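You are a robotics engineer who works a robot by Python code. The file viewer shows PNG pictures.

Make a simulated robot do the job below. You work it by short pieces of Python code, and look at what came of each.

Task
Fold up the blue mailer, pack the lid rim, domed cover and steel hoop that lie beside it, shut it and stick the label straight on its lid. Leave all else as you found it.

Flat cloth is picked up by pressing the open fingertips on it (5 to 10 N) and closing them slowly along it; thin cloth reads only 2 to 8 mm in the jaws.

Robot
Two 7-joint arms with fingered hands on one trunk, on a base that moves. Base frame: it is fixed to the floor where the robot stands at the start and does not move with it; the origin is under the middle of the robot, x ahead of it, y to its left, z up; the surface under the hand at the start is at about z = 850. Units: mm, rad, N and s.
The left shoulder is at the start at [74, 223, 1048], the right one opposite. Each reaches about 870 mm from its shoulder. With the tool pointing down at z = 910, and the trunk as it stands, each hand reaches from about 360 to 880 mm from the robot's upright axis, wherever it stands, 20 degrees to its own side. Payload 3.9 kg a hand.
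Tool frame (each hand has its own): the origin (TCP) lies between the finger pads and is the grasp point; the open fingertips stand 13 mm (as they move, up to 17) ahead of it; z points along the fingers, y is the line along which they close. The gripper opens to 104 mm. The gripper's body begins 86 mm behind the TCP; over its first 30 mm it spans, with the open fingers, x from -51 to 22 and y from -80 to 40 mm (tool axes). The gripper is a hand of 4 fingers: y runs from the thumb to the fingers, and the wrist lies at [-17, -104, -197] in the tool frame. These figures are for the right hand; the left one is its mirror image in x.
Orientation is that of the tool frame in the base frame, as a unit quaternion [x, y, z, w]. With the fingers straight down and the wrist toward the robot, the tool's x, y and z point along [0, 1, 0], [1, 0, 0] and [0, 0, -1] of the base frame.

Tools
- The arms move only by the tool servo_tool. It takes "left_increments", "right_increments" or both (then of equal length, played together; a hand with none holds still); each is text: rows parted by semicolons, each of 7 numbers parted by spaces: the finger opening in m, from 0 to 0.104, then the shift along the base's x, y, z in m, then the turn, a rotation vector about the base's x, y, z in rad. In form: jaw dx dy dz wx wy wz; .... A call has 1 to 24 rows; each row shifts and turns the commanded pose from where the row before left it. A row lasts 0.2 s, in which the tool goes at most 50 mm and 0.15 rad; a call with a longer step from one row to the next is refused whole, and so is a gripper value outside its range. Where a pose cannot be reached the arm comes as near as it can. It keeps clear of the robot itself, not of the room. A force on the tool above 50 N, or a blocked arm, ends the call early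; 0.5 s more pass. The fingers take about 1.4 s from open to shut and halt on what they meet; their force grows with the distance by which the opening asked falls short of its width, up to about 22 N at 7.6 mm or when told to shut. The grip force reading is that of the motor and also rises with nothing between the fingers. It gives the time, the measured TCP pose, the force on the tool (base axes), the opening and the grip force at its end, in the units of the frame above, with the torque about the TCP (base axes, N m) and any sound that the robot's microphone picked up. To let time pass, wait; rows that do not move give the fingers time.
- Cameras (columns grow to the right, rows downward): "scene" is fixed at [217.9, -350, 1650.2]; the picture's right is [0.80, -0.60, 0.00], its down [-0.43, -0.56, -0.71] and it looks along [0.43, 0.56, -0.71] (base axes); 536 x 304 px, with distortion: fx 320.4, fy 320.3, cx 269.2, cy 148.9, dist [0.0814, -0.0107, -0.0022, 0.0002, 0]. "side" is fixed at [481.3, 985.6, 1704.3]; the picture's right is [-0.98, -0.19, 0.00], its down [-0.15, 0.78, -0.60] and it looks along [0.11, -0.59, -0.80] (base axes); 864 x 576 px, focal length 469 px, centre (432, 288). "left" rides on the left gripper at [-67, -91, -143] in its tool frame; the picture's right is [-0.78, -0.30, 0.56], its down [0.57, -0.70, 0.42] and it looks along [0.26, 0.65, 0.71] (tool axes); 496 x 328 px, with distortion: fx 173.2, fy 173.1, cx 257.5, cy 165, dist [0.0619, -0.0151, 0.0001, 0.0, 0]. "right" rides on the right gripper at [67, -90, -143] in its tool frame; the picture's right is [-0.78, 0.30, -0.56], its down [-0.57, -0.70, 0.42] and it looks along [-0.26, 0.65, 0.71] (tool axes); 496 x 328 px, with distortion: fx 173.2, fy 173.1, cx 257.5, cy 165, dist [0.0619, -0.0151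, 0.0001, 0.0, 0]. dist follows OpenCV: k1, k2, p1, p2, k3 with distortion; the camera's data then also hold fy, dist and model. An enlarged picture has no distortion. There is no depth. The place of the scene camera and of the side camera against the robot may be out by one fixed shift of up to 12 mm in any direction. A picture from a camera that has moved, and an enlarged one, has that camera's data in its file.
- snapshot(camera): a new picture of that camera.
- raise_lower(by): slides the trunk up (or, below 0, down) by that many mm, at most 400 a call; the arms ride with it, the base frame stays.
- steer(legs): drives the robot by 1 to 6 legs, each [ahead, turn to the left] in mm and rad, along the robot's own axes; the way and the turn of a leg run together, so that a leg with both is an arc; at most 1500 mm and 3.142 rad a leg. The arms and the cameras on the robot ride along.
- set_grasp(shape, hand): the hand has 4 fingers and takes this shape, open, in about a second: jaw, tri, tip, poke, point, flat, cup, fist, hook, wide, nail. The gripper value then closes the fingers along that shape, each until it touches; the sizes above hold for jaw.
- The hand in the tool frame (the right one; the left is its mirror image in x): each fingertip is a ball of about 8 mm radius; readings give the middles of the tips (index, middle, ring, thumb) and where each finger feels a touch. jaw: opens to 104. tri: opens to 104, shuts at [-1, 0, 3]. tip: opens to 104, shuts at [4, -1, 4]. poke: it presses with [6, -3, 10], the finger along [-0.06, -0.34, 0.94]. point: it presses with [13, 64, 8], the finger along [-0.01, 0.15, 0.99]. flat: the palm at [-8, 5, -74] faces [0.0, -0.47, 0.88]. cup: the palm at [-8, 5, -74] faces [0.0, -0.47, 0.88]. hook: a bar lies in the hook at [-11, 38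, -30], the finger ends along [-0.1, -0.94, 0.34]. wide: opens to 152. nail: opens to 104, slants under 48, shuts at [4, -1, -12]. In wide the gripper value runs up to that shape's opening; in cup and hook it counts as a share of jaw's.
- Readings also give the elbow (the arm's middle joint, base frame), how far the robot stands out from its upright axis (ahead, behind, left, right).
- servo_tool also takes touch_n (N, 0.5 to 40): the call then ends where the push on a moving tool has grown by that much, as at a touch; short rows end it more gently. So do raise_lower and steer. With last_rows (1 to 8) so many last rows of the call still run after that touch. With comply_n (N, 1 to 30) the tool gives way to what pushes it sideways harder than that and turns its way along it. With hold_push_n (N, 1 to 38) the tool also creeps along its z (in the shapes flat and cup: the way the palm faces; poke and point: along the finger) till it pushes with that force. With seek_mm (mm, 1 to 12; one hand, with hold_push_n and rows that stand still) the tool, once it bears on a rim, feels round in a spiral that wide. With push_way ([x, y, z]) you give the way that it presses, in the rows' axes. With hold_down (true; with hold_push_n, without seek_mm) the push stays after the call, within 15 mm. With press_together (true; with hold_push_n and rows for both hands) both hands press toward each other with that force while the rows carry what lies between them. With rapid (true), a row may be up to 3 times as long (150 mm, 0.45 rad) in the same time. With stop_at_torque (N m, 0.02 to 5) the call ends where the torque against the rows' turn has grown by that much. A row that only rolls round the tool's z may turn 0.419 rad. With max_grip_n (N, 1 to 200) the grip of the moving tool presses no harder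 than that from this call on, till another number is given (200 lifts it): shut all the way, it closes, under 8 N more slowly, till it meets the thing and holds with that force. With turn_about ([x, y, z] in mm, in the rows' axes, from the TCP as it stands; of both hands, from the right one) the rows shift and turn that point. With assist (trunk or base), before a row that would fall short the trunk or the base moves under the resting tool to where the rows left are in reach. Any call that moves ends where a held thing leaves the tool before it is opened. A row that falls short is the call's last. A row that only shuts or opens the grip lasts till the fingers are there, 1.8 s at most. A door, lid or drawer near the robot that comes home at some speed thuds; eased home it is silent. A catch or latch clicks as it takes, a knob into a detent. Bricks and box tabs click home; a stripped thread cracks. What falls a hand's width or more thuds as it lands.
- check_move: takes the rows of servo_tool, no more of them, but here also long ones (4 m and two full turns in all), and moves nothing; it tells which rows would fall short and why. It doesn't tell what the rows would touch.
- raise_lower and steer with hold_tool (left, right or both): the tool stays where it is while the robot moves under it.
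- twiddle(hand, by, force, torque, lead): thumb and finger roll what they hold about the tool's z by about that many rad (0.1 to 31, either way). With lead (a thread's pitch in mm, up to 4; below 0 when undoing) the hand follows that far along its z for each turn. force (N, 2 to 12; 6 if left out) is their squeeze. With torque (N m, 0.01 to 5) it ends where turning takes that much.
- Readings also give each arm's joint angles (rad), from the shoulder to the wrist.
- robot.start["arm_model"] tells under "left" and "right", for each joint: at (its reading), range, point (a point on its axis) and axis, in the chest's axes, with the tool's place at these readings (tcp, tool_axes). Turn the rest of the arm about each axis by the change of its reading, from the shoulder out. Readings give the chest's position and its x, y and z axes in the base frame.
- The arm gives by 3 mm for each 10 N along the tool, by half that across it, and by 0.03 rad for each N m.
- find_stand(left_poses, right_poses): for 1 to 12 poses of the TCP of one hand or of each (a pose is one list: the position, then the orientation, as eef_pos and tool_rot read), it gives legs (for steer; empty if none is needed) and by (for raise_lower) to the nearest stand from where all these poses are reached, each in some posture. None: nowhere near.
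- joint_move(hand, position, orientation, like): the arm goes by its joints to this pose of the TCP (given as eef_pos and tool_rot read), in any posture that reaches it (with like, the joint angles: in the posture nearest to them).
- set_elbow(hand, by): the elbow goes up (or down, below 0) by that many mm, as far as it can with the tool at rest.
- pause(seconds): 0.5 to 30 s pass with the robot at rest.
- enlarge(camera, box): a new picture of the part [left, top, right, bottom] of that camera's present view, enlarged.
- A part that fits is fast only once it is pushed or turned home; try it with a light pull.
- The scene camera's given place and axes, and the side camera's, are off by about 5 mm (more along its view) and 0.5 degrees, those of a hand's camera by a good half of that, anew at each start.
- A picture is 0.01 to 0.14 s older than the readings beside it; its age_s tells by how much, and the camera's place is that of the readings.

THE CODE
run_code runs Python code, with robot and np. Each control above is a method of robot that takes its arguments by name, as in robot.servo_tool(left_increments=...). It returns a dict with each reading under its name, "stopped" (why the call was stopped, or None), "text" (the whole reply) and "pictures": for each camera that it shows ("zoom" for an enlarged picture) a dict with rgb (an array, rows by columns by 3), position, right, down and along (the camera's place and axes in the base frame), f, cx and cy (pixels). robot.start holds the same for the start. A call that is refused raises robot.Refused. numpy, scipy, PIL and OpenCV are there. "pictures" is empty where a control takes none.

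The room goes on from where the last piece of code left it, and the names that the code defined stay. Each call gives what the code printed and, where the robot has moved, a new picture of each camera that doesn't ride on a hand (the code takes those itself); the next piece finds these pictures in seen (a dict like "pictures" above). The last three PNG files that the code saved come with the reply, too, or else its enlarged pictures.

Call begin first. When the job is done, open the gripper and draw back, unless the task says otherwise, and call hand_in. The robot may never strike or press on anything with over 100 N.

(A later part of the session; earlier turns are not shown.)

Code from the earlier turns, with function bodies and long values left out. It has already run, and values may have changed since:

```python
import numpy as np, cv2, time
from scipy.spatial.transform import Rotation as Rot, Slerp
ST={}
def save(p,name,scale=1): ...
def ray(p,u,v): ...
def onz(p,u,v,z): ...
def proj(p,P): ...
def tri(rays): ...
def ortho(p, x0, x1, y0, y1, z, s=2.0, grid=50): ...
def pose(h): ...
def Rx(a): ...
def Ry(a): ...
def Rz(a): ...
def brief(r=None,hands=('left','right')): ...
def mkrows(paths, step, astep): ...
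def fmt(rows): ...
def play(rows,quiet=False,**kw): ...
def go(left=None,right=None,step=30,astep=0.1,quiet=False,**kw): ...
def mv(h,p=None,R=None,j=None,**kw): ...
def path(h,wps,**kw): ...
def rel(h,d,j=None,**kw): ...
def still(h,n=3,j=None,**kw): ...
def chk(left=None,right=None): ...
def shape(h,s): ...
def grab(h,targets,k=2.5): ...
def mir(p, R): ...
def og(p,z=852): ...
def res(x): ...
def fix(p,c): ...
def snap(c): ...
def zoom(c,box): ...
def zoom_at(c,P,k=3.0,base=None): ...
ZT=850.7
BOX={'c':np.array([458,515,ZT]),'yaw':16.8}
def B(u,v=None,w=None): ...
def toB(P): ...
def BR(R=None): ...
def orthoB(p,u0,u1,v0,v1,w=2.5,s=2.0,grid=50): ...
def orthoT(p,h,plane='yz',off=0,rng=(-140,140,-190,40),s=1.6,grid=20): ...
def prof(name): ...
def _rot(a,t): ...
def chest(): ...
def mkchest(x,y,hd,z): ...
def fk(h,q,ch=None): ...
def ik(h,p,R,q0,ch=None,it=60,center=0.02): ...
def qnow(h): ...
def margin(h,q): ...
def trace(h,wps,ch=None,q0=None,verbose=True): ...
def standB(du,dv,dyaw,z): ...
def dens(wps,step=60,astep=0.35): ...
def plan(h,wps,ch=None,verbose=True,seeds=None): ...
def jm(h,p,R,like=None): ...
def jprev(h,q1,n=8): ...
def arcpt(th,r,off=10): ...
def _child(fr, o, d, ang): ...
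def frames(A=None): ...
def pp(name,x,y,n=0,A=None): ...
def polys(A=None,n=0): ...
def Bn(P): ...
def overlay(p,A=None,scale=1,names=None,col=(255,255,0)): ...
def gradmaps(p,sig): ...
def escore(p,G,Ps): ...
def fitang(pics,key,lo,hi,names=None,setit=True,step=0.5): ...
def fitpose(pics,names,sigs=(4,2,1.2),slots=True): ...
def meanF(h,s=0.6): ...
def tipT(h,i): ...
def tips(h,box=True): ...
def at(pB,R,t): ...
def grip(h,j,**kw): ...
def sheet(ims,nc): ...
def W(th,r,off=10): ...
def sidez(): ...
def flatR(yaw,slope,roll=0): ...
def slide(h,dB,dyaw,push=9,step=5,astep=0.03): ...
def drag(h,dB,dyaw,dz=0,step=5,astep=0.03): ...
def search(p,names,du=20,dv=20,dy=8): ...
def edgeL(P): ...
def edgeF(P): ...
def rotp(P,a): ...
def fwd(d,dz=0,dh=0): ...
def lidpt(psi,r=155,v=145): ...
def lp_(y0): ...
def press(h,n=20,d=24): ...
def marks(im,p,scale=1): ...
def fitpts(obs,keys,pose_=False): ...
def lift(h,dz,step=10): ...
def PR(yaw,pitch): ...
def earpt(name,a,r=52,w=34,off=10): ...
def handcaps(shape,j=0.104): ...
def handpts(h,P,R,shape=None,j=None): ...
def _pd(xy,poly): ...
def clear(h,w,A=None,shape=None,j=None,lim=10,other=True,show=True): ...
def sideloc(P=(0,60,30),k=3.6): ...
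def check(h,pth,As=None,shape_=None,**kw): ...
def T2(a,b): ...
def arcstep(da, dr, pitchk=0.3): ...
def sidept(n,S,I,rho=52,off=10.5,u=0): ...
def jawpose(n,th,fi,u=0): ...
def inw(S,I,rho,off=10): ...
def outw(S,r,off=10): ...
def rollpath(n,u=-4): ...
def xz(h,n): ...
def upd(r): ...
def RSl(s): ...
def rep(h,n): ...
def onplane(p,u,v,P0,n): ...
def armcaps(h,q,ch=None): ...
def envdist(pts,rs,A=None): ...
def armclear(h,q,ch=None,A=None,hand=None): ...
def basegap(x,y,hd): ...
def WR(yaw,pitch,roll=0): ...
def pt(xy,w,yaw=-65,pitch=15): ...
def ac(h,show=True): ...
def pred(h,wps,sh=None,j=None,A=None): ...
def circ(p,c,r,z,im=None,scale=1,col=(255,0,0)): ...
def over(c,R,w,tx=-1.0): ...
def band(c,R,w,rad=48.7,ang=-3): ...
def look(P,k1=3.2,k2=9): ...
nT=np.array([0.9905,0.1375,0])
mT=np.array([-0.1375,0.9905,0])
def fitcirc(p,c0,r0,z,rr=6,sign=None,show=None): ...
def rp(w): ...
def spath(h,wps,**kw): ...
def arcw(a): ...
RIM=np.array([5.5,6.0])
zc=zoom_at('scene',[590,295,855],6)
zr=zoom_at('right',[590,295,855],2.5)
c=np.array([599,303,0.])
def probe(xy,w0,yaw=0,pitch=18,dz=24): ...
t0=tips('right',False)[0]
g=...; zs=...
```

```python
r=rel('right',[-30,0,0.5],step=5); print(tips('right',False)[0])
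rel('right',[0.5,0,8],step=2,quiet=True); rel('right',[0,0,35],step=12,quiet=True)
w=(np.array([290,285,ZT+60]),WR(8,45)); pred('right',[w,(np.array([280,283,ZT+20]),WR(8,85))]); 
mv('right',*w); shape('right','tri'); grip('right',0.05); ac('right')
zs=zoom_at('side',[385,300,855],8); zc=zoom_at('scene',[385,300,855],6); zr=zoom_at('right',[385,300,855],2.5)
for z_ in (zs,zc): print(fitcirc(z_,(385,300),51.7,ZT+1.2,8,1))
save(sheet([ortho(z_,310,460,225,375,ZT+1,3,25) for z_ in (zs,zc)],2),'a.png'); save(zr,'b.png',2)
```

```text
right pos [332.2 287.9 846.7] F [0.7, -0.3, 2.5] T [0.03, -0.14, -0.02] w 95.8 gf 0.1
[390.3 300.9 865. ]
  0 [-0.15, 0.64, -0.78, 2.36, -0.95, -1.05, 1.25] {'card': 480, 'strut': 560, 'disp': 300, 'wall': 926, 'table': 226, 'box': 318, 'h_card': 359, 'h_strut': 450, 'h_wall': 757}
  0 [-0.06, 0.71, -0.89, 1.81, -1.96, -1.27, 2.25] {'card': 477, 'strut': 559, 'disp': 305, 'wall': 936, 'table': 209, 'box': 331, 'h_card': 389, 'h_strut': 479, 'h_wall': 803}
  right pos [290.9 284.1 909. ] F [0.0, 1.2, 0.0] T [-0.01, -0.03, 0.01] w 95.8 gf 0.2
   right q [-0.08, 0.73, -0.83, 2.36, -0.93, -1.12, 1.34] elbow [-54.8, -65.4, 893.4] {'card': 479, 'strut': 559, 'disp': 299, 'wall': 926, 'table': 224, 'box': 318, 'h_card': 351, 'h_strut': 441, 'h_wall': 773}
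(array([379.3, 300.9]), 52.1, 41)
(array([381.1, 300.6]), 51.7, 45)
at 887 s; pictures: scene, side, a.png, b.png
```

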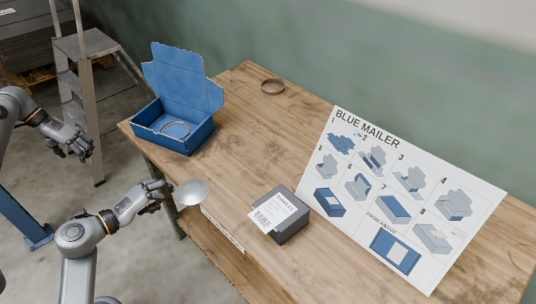

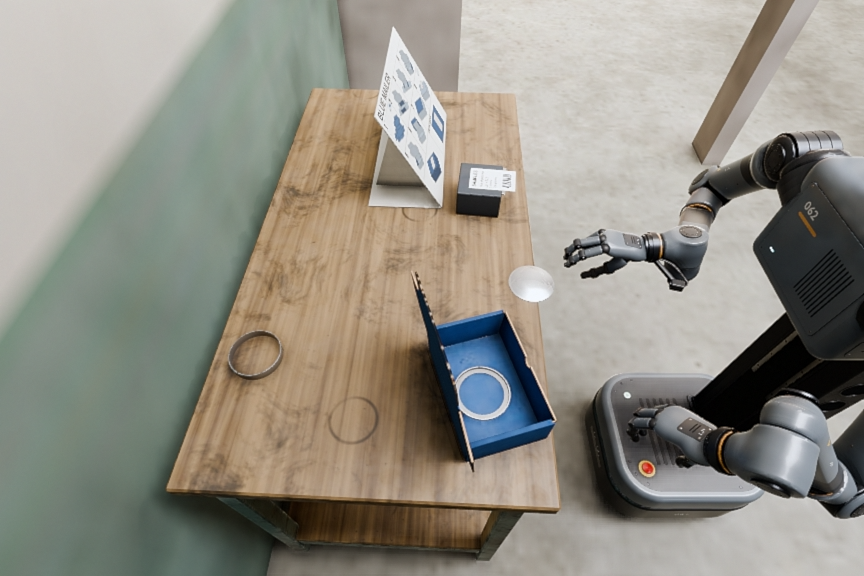

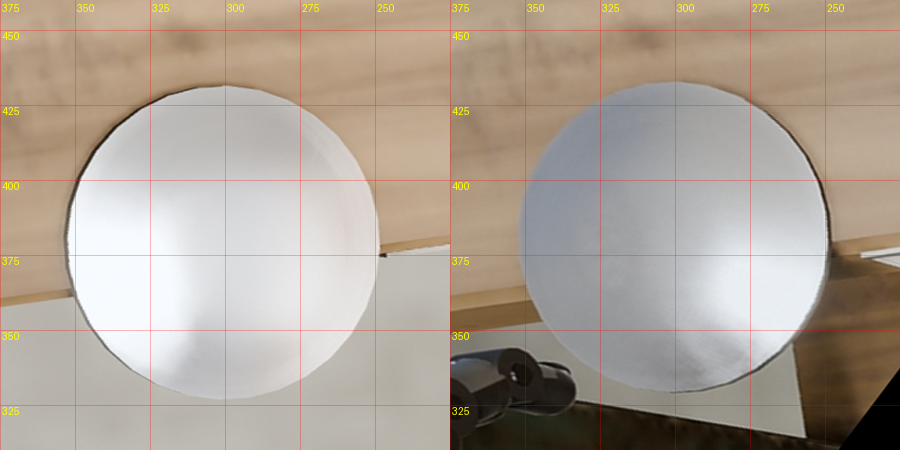

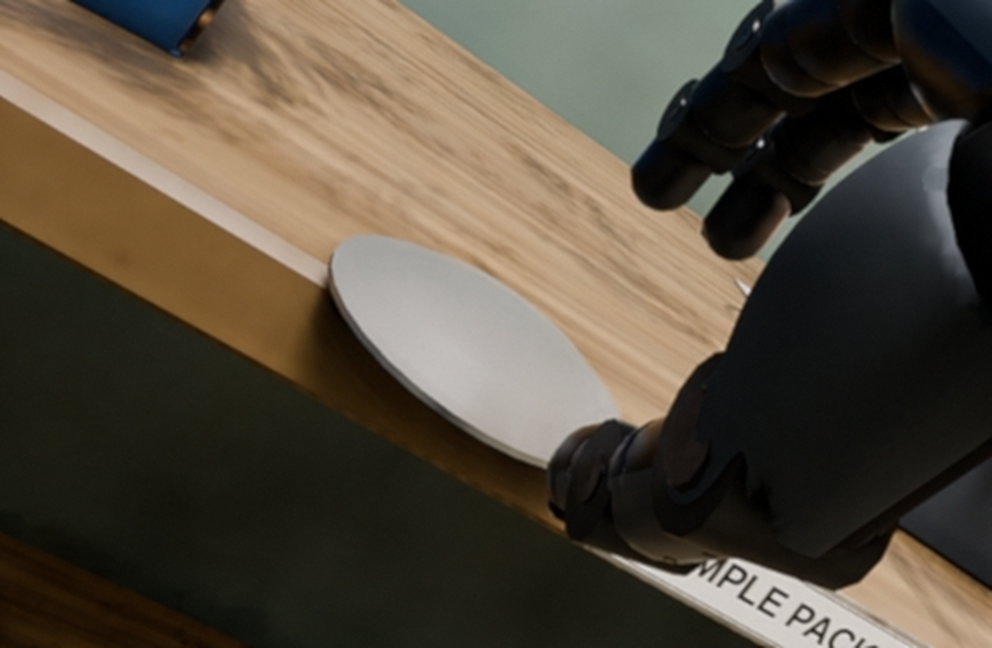

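```python
c=np.array([380.5,300.7,0]); R=WR(8,92)
def dp(rr,w=9): return np.array([*(c-nT*rr)[:2],ZT+w])-R.apply([-1,0,0]),R
pred('right',[dp(100,25),dp(70),dp(33.5)])
path('right',[(*dp(105,25),0.034),(*dp(72),0.034)],step=20); print(pose('right')[0]-dp(72)[0]); t=tips('right',False); print((t-c)@nT,(t-c)@mT,t[:,2]-ZT); ac('right')
zr=zoom_at('right',[335,295,857],3); save(zr,'a.png',2); save(zoom_at('scene',[325,295,857],7),'b.png',1.6)
```

```text
0 [0.05, 0.71, -0.97, 1.71, -1.99, -1.41, 2.29] {'card': 471, 'strut': 554, 'disp': 291, 'wall': 926, 'table': 198, 'box': 321, 'h_card': 376, 'h_strut': 466, 'h_wall': 806}
  0 [0.14, 0.68, -1.0, 1.59, -1.94, -1.43, 2.34] {'card': 446, 'strut': 530, 'disp': 265, 'wall': 896, 'table': 168, 'box': 297, 'h_card': 351, 'h_strut': 442, 'h_wall': 776}
  0 [0.23, 0.66, -1.01, 1.5, -1.89, -1.41, 2.37] {'card': 414, 'strut': 499, 'disp': 233, 'wall': 860, 'table': 132, 'box': 265, 'h_card': 323, 'h_strut': 416, 'h_wall': 740}
  right pos [309.5 291.9 860.5] F [0.6, 0.9, -0.7] T [0.01, -0.01, 0.01] w 33.6 gf 0.0
[0.5 0.1 0.8]
[ -69.5  -68.1 -124.2  -67.5] [  9.9 -10.2 -29.6   0.9] [ 34.5  34.5   1.  -16.5]
   right q [0.09, 0.66, -0.94, 1.59, -2.0, -1.39, 2.36] elbow [-12.0, -38.0, 883.2] {'card': 447, 'strut': 531, 'disp': 265, 'wall': 898, 'table': 170, 'box': 299, 'h_card': 351, 'h_strut': 443, 'h_wall': 778}
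at 889 s; pictures: scene, side, a.png, b.png
```

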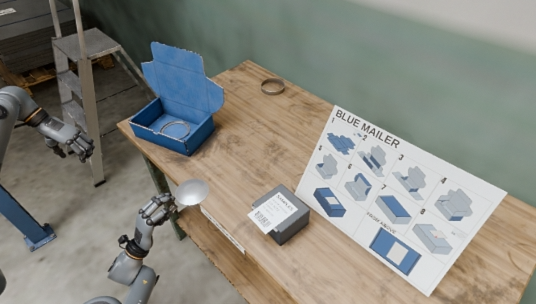

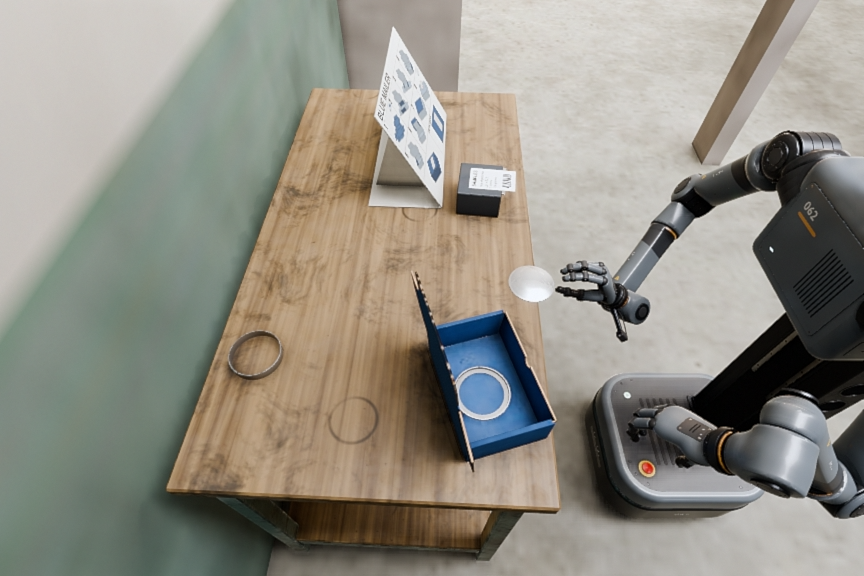

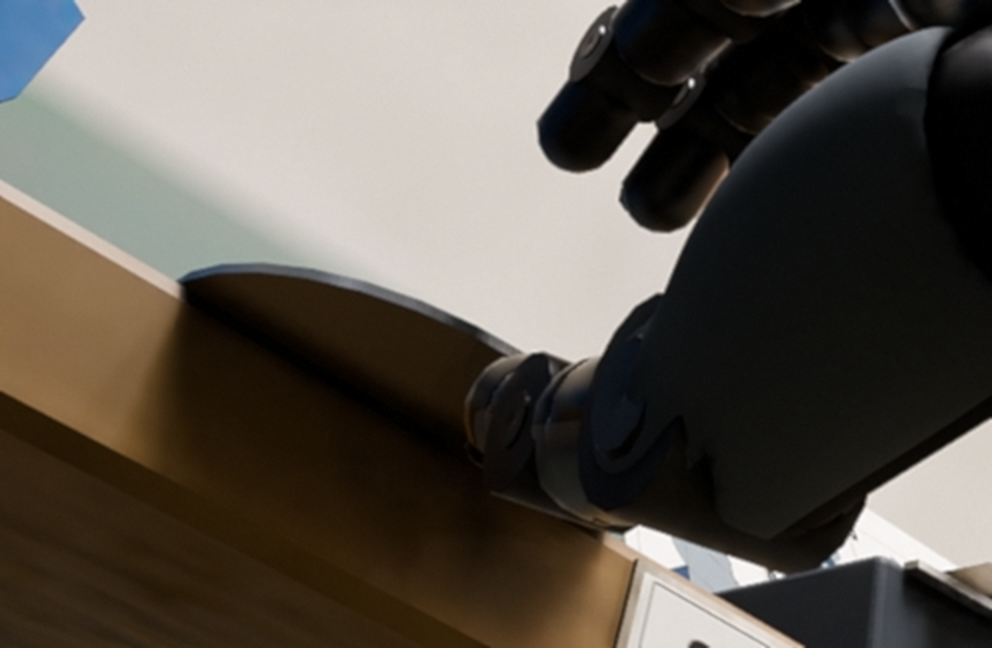

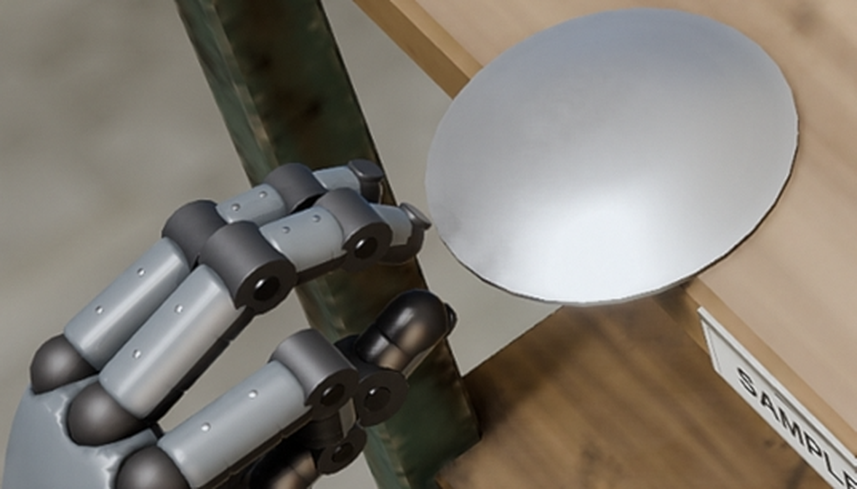

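```python
r=rel('right',nT*39,step=6,touch_n=3); t=tips('right',False); print((t-c)@nT,(t-c)@mT,t[:,2]-ZT,r.get('right_touch'))
r=play({'right':[[j,0,0,0,0,0,0] for j in (0.028,0.022,0.016,0.010,0.005)]},max_grip_n=12,quiet=True)
r=still('right',5,j=0); print(r.get('right_touch'),ST['right_fingertips'])
save(zoom_at('right',[350,295,857],3),'a.png',2); save(zoom_at('scene',[355,295,857],7),'b.png',1.6)
```

```text
right pos [346.5 297.5 859.7] F [-0.6, -0.3, -0.1] T [-0.02, 0.02, 0.02] w 33.6 gf 0.0
[-32.  -30.6 -86.9 -30.2] [ 10.4  -9.7 -29.    1.4] [ 33.7  33.7   0.4 -17.3] None
  right pos [346.9 297.5 859.5] F [-0.9, 0.3, -0.1] T [-0.03, 0.0, -0.03] w 6.7 gf 12.2
[[8.2, 4.5, 2.9], [-11.0, 4.2, 3.8], None, [0.5, -0.7, 2.3]] [[7.3, 9.9, 2.8], [-11.8, 8.6, 3.0], [-29.6, -5.3, -64.1], [1.2, -6.9, 1.0]]
at 895 s; pictures: scene, side, a.png, b.png
```

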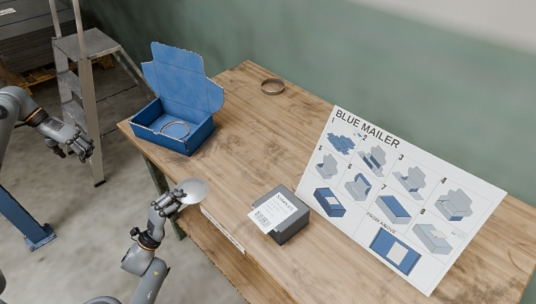

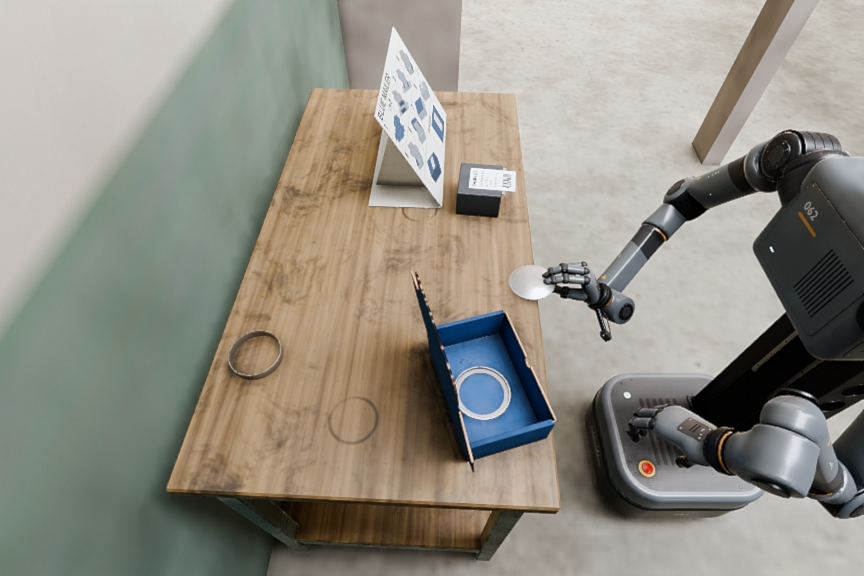

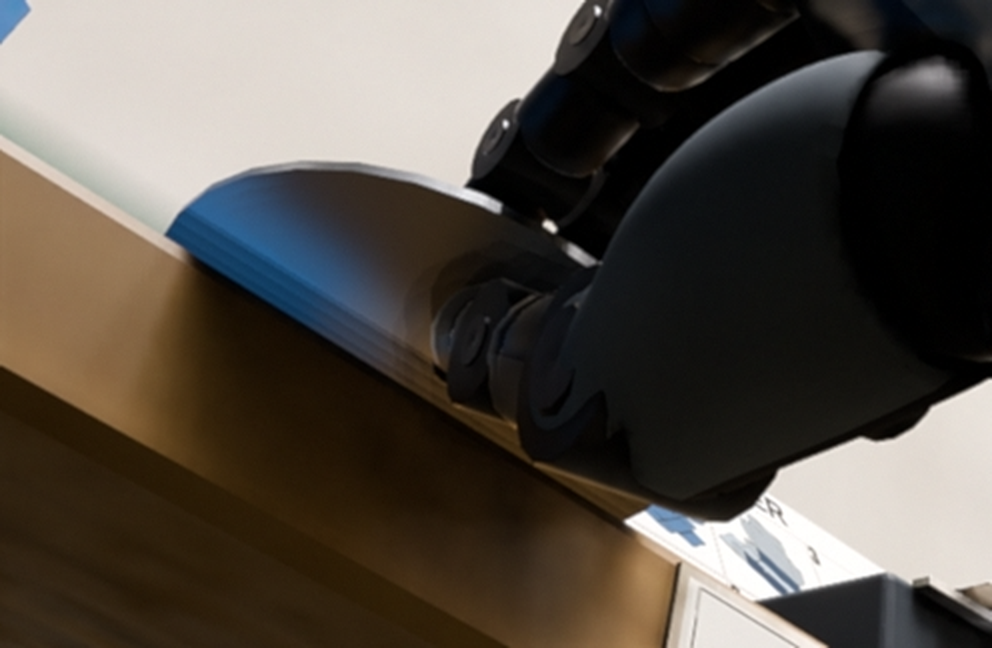

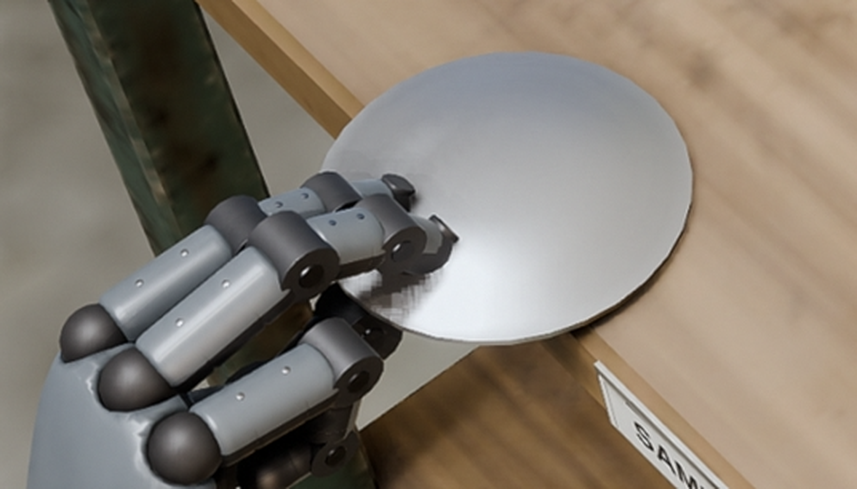

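```python
r=rel('right',[0,0,40],step=6); print(r.get('right_touch'),ST['right_fingertips']); print(meanF('right',1.0))
wps=[(np.array([385,302,ZT+85]),WR(8,65)),(np.array([425,308,ZT+115]),WR(8,35)),(np.array([465,315,ZT+125]),WR(12,8))]
pred('right',wps)
for w in wps: clear('right',w,lim=25)
spath('right',wps,step=12,astep=0.06); r=still('right',2); print(r.get('right_touch'),ST['right_fingertips']); ac('right')
P=pose('right')[0]+[0,0,-25]
zs=zoom_at('side',P,6); zc=zoom_at('scene',P,5); zr=zoom_at('right',P,2)
save(zs,'a.png',1.2); save(zc,'b.png',1.8); save(zr,'c.png',2)
```

```text
right pos [346.5 295.9 900.1] F [-0.4, 0.3, -0.3] T [0.01, 0.0, 0.03] w 6.6 gf 11.5
[[7.9, 5.4, 2.2], [-9.5, 3.7, 3.1], None, [0.4, -0.9, 4.5]] [[7.5, 11.0, 4.5], [-11.5, 10.0, 4.3], [-29.6, -5.3, -64.1], [1.2, -6.9, 1.0]]
(array([ 0.2, -0.3, -1.5]), [[8.2, 4.5, 2.5], [-9.7, 4.0, 3.9], None, [-0.4, -0.9, 3.6]])
  0 [0.1, 0.66, -0.73, 1.99, -1.28, -0.91, 1.72] {'card': 400, 'strut': 485, 'disp': 232, 'wall': 840, 'table': 134, 'box': 238, 'h_card': 303, 'h_strut': 396, 'h_wall': 698}
  0 [0.36, 0.52, -0.6, 2.13, -0.31, -1.25, 0.94] {'card': 386, 'strut': 468, 'disp': 221, 'wall': 777, 'table': 177, 'box': 217, 'h_card': 286, 'h_strut': 378, 'h_wall': 650}
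  0 [0.74, 0.51, -0.47, 1.87, 0.35, -1.59, 0.73] {'card': 340, 'strut': 424, 'disp': 192, 'wall': 681, 'table': 183, 'box': 212, 'h_card': 257, 'h_strut': 350, 'h_wall': 589}
     clear
     clear
     clear
  right pos [465.2 313.3 975.7] F [0.5, 0.3, -1.6] T [0.01, 0.03, 0.06] w 7.0 gf 12.5
  right pos [465.3 313.1 975.7] F [1.0, 0.2, -1.5] T [-0.01, 0.01, -0.02] w 7.0 gf 12.2
[[8.0, 6.5, 3.3], [-9.8, 3.0, 3.3], None, [0.0, -1.5, 2.6]] [[8.2, 11.8, 4.6], [-10.9, 8.1, 2.8], [-29.6, -5.3, -64.1], [0.7, -7.0, 0.7]]
   right q [0.73, 0.49, -0.46, 1.87, 0.32, -1.6, 0.71] elbow [151.9, 58.2, 954.1] {'card': 341, 'strut': 424, 'disp': 193, 'wall': 681, 'table': 182, 'box': 212, 'h_card': 256, 'h_strut': 349, 'h_wall': 589}
at 904 s; pictures: scene, side, a.png, b.png, c.png
```

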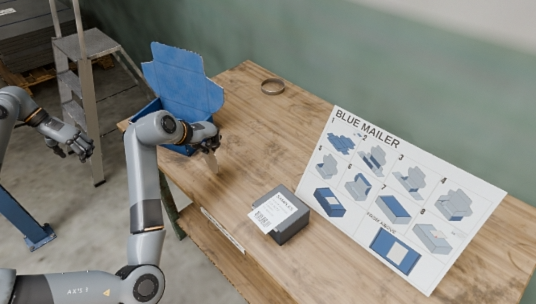

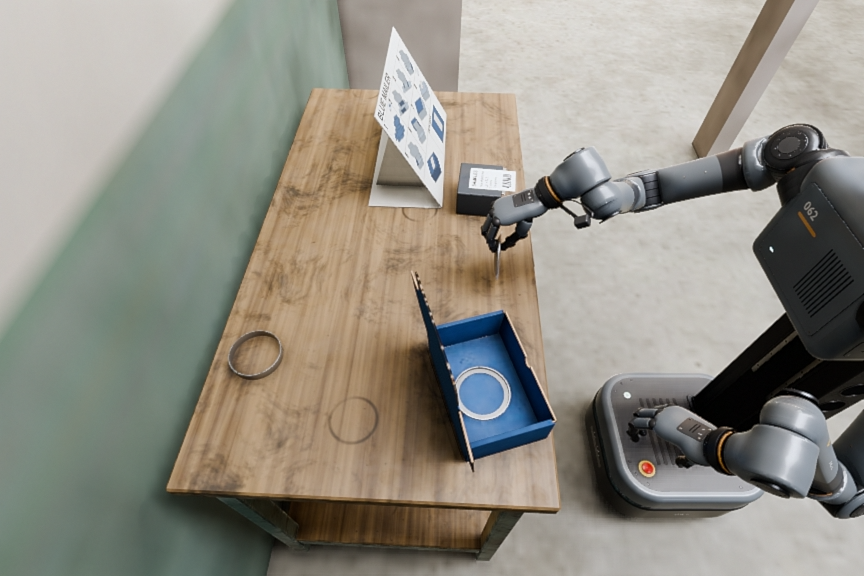

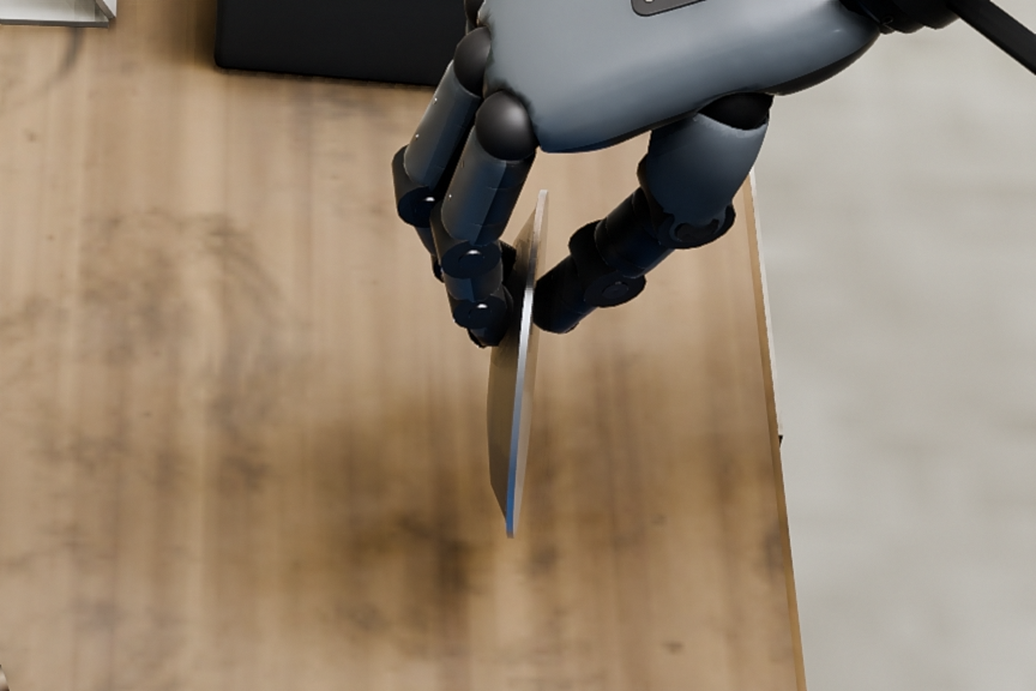

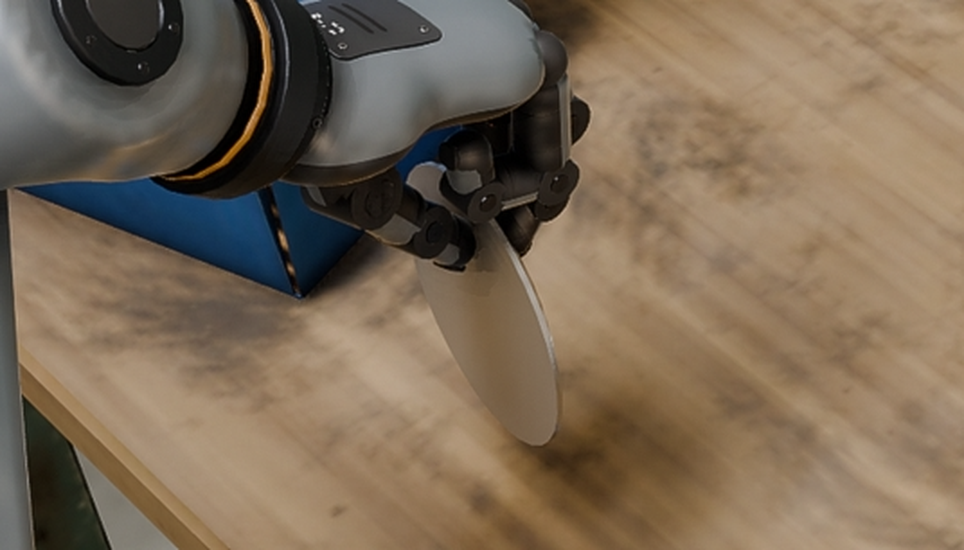

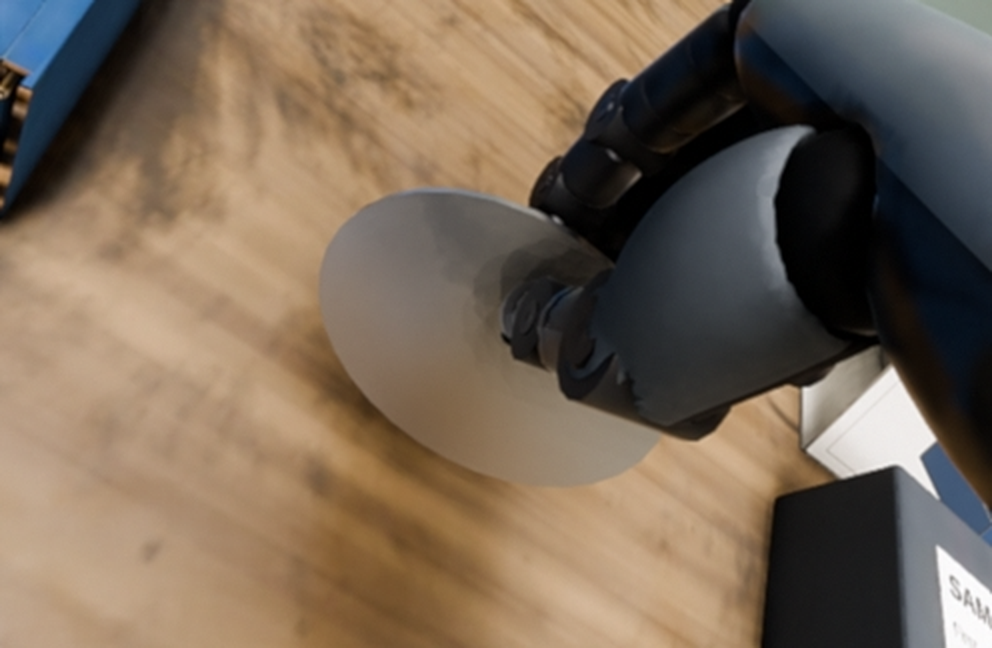

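```python
from scipy.optimize import least_squares
def fitdisc(obs,c0,n0,rad):
    n0=np.array(n0,float); e1=np.cross(n0,[0,0,1.]) if abs(n0[2])<0.9 else np.cross(n0,[1.,0,0]); e1/=np.linalg.norm(e1); e2=np.cross(n0,e1); a=np.linspace(0,2*np.pi,720)
    def geo(x):
        Q=Rot.from_rotvec(e1*x[3]/100+e2*x[4]/100); return x[:3],Q.apply(n0),x[:3]+rad*Q.apply(np.outer(np.cos(a),e1)+np.outer(np.sin(a),e2))
    def f(x):
        C=geo(x)[2]; out=[]
        for p,s,pts in obs:
            for u,v in pts:
                o,d=ray(p,(u+.5)/s-.5,(v+.5)/s-.5); out.append(np.linalg.norm(np.cross(C-o,d),axis=1).min())
        return np.array(out)
    r=least_squares(f,np.array([*c0,0,0.]),diff_step=1e-4,x_scale=1.0); c,n_,_=geo(r.x); return c,n_,r.fun
P,R=pose('right')
c,nn,e=fitdisc([(zr,2,[(320,285),(335,225),(420,190),(500,205),(350,370),(430,445),(560,486),(640,455)]),(zs,1.2,[(544,191),(510,537),(522,350)]),(zc,1.8,[(540,445),(562,400),(530,280),(490,410),(440,330),(416,265)])],P+R.apply([0,-7,33]),R.apply([0,1,0.15])/1.011,51.8)
DC=R.inv().apply(c-P); DN=R.inv().apply(nn); print(DC,DN.round(3).tolist(),e.round(1))
```

```text
[-1.6 -7.1 32.7] [-0.197, 0.956, 0.218] [0.8 0.8 0.  0.8 0.9 0.5 0.7 0.2 0.1 0.4 0.4 0.1 0.1 0.5 0.3 0.7 0.6]
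at 904 s; pictures: none, as the robot has not moved
```

```python
Yd=74; d=np.array([np.cos(np.radians(Yd)),np.sin(np.radians(Yd)),0]); Z=np.array([0,0,1.])
aT=Z-DN[2]*DN; aT/=np.linalg.norm(aT); ET=DC+51.8*aT
def domeR(th):
    t=np.radians(th); N=np.sin(t)*d+np.cos(t)*Z; a=np.cos(t)*d-np.sin(t)*Z
    return Rz(BOX['yaw'])*Rot.from_matrix(np.stack([a,N,np.cross(a,N)],1)@np.stack([aT,DN,np.cross(aT,DN)],1).T)
E=np.array([*RIM,5.])+48*d
def dpose(th,dw,dd=0): return at(E+[0,0,dw]+d*dd,domeR(th),ET)
r=upd(robot.raise_lower(by=60)); r=upd(robot.steer(legs=[[100,0]],hold_tool='right')); print(ST['robot x, y, heading']); ac('right'); ac('left'); print(ST['right_grip_width'],r.get('right_touch'))
wps=[(B(-20,-170,205),PR(30,12)),dpose(75,100,-40),dpose(63,90),dpose(63,12),dpose(63,0)]
pred('right',wps)
for w in wps: print(toB(w[0])); clear('right',w,lim=25)
print(chk(right=wps)[:200])
```

```text
[-92.9, 333.8, 0.186]
   right q [0.54, 0.52, -0.47, 2.24, 0.26, -1.78, 0.78] elbow [208.9, 50.1, 981.8] {'card': 364, 'strut': 429, 'disp': 171, 'wall': 680, 'table': 180, 'box': 261, 'h_card': 276, 'h_strut': 366, 'h_wall': 588}
   left q [-0.04, 0.29, 0.26, 2.5, 0.99, -1.99, -0.52] elbow [-71.6, 655.9, 912.1] {'card': 743, 'strut': 838, 'disp': 641, 'wall': 798, 'table': 230, 'box': 181, 'h_card': 626, 'h_strut': 722, 'h_wall': 749}
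6.3 [[7.9, 6.0, 2.7], [-10.0, 3.3, 3.3], None, [0.2, -0.7, 2.9]]
  0 [0.83, 0.64, -0.53, 1.91, 0.95, -1.27, 0.22] {'card': 321, 'strut': 395, 'disp': 160, 'wall': 579, 'table': 181, 'box': 209, 'h_card': 324, 'h_strut': 414, 'h_wall': 523}
  0 [1.07, 0.32, -0.56, 1.33, 1.72, -1.23, -0.94] {'card': 321, 'strut': 400, 'disp': 166, 'wall': 510, 'table': 185, 'box': 81, 'h_card': 316, 'h_strut': 412, 'h_wall': 505}
  0 [0.96, 0.24, -0.48, 1.28, 1.78, -1.15, -1.12] {'card': 315, 'strut': 396, 'disp': 159, 'wall': 511, 'table': 167, 'box': 70, 'h_card': 300, 'h_strut': 395, 'h_wall': 505}
  0 [0.89, 0.18, -0.49, 1.15, 1.77, -1.15, -1.3] {'card': 299, 'strut': 392, 'disp': 153, 'wall': 512, 'table': 126, 'box': 49, 'h_card': 283, 'h_strut': 378, 'h_wall': 505}
  0 [0.88, 0.16, -0.49, 1.13, 1.77, -1.16, -1.33] {'card': 296, 'strut': 391, 'disp': 153, 'wall': 512, 'table': 114, 'box': 37, 'h_card': 281, 'h_strut': 376, 'h_wall': 505}
[ -20. -170.  205.]
     clear
[ -1.4  -7.3 187.1]
     clear
[  5.   15.2 170.6]
     clear
[ 5.  15.2 92.6]
     clear
[ 5.  15.2 80.6]
     clear
every row is in reach
right fingertips at the last pose, as now bent (base frame): [[444.0, 607.0, 935.0], [463.0, 611.0, 936.0], [493.0, 566.0, 982.0], [457.0, 595.0, 927.0]]
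at 908 s; pictures: scene, side
```

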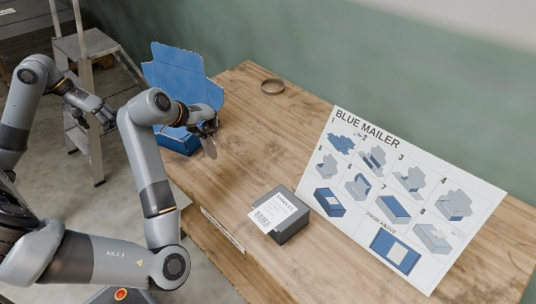

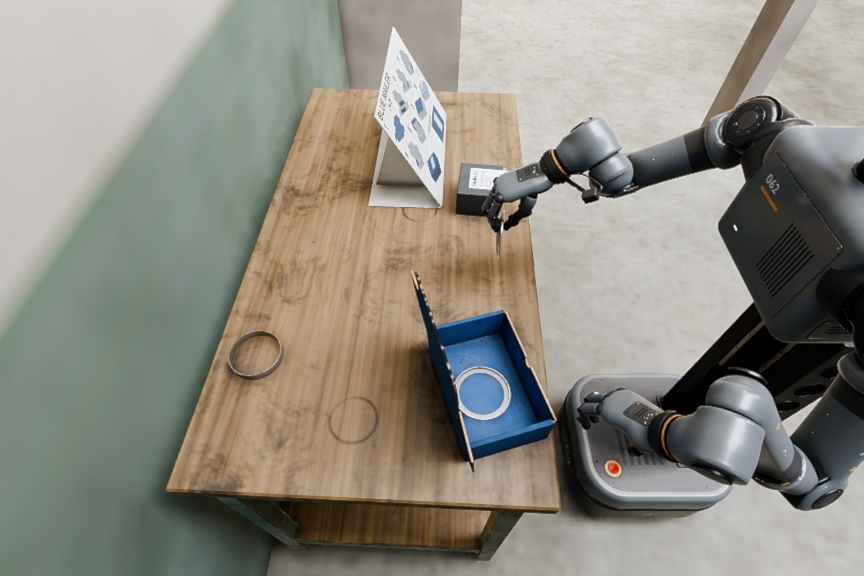

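```python
r=spath('right',wps[:4],step=14,astep=0.06); r=still('right',2,quiet=True); print(r.get('right_touch')); ac('right')
P,R=pose('right'); print(P-wps[3][0])
def discov(p,c,n_,rad,im=None,scale=1,col=(255,0,0)):
    im=cv2.resize(p['rgb'],None,fx=scale,fy=scale,interpolation=cv2.INTER_CUBIC) if im is None else im
    e1=np.cross(n_,[0.3,0.1,1]); e1/=np.linalg.norm(e1); e2=np.cross(n_,e1); a=np.linspace(0,2*np.pi,60)
    for u,v in (proj(p,c+rad*(np.outer(np.cos(a),e1)+np.outer(np.sin(a),e2)))+0.5)*scale-0.5: cv2.circle(im,(int(round(u)),int(round(v))),1,col,-1)
    return im
zs=zoom_at('side',B(5,15,35),6); zr=zoom_at('right',B(5,25,35),2.2)
save(discov(zs,P+R.apply(DC),R.apply(DN),51.8,scale=1.2),'a.png'); save(discov(zr,P+R.apply(DC),R.apply(DN),51.8,scale=2),'b.png')
```

```text
right pos [455.7 600.2 945.6] F [-0.2, -0.6, -0.9] T [-0.02, -0.04, -0.01] w 7.6 gf 11.9
[[7.4, 6.0, 3.5], [-9.5, 3.0, 2.5], None, [0.5, -1.0, 3.0]]
   right q [0.9, 0.18, -0.49, 1.15, 1.78, -1.16, -1.3] elbow [263.1, 176.2, 1027.5] {'card': 298, 'strut': 391, 'disp': 153, 'wall': 511, 'table': 127, 'box': 50, 'h_card': 283, 'h_strut': 378, 'h_wall': 504}
[-0.1 -0.1  2.2]
at 919 s; pictures: scene, side, a.png, b.png
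```

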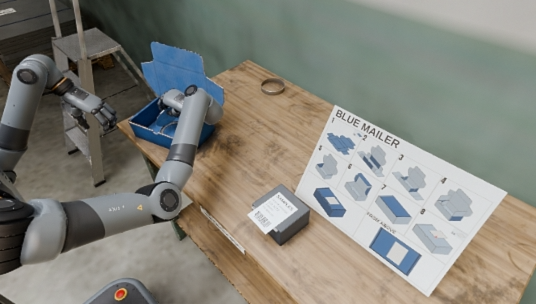

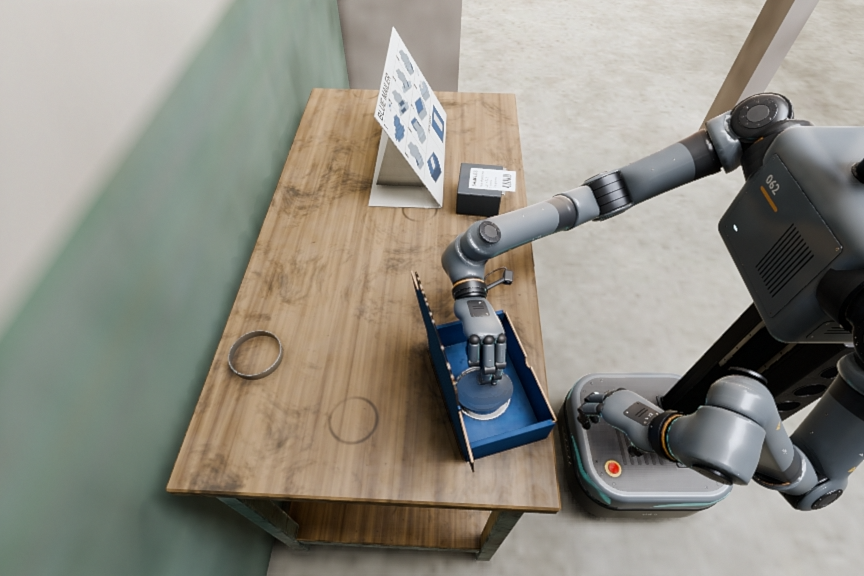

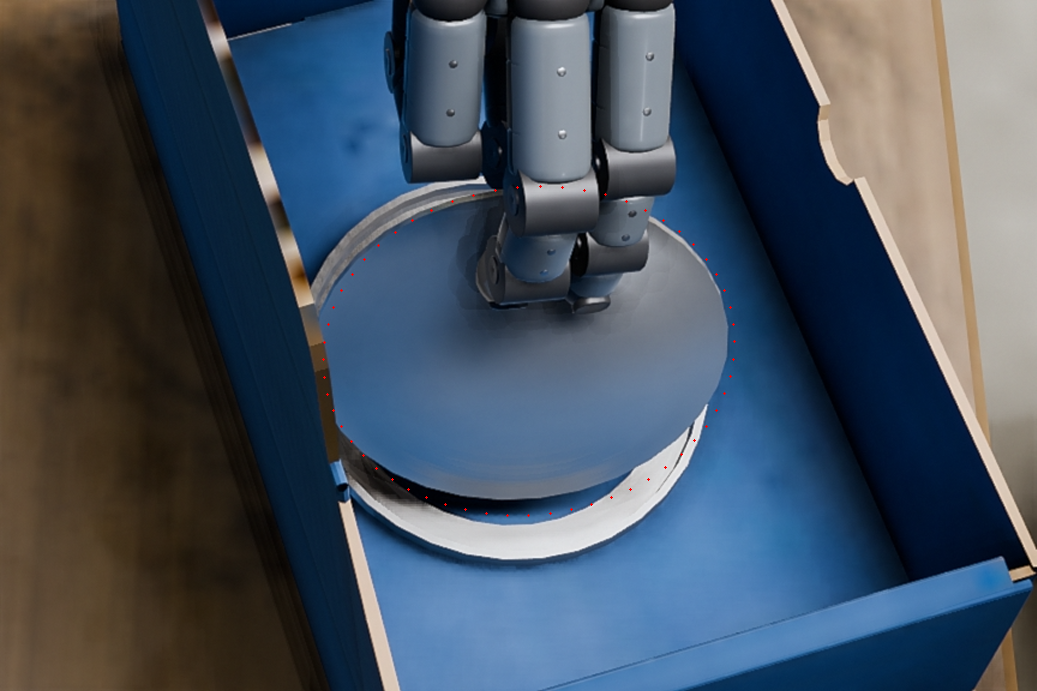

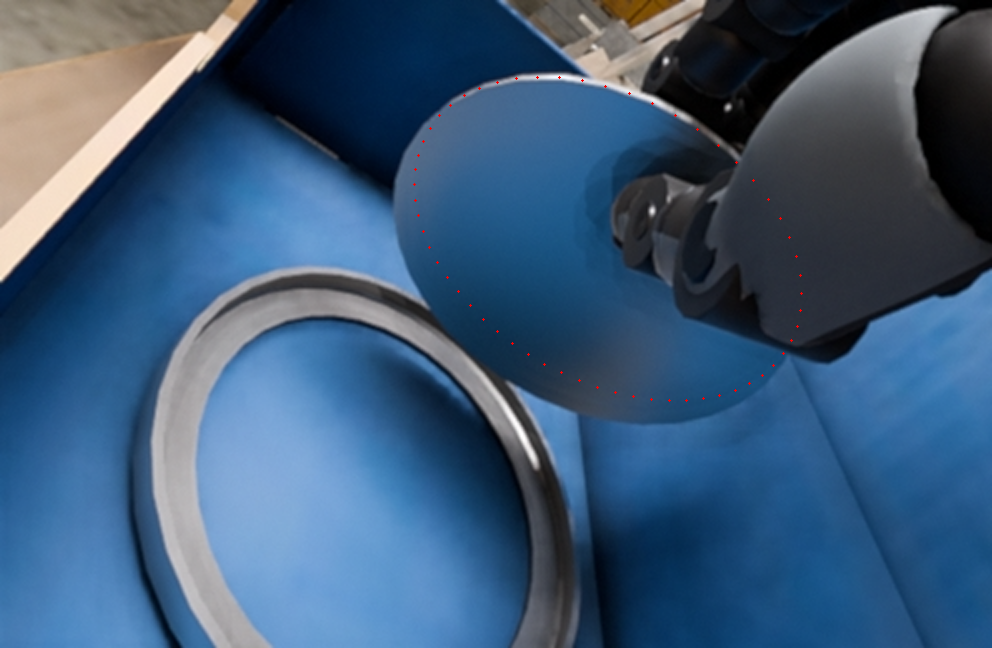

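```python
c,nn,e=fitdisc([(zr,2,[(395,205),(410,140),(460,97),(550,74),(430,305),(510,380),(580,412),(650,423),(720,411),(775,370)]),(zs,1.2,[(728,335),(700,410),(630,472),(520,499),(420,486),(360,452),(345,280),(400,228)])],P+R.apply(DC),R.apply(DN),51.8)
cB=toB(c); nB=Rz(-BOX['yaw']).apply(nn); aB=-(Z-nB[2]*nB); aB/=np.linalg.norm(aB); low=cB+51.8*aB
print(cB,nB.round(2).tolist(),'tilt',np.degrees(np.arccos(nB[2])),'dir',np.degrees(np.arctan2(nB[1],nB[0])),'low',low,'E',E,e.round(1))
dn=np.array([nB[0],nB[1],0]); dn/=np.linalg.norm(dn); E=np.array([*RIM,5.])+47.5*dn; sh=E-low; sh[2]=0; print(sh)
r=rel('right',Rz(BOX['yaw']).apply(sh),step=4,quiet=True)
r=rel('right',[0,0,-(low[2]-5)-1.5],step=2,touch_n=2); print(toB(pose('right')[0]),meanF('right'))
zs=zoom_at('side',B(5,15,25),6); zr=zoom_at('right',B(5,25,25),2.2); save(zs,'a.png',1.2); save(zr,'b.png',2)
```

```text
[11.6 27.2 61.9] [0.26, 0.89, 0.38] tilt 67.7524840390042 dir 73.86151545391041 low [17. 46. 14.] E [18.7 52.1  5. ] [0.6 1.6 1.4 2.4 0.3 0.2 0.2 0.3 0.4 0.5 0.6 1.3 0.1 0.2 1.1 1.7 0.4 0.8]
[1.7 5.6 0. ]
STOPPED: stopped in row 6 (right hand): the force on the tool changed by as much as was asked; the commanded pose now lies on the row's line, as far along as the tool got
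  * stopped in row 6 (right hand) : the force on the tool changed by as much as was asked; the commanded pose now lies on the row's line, as far along as the tool got
  right pos [456.3 606.6 934.6] F [0.7, -0.1, -0.4] T [-0.01, 0.01, 0.01] w 6.9 gf 11.8
[ 8.9 20.9 83.9] (array([ 0.1, -0.2, -1.2]), [[7.7, 5.8, 3.0], [-9.6, 2.9, 2.2], None, [-0.4, -0.8, 3.1]])
at 922 s; pictures: scene, side, a.png, b.png
```

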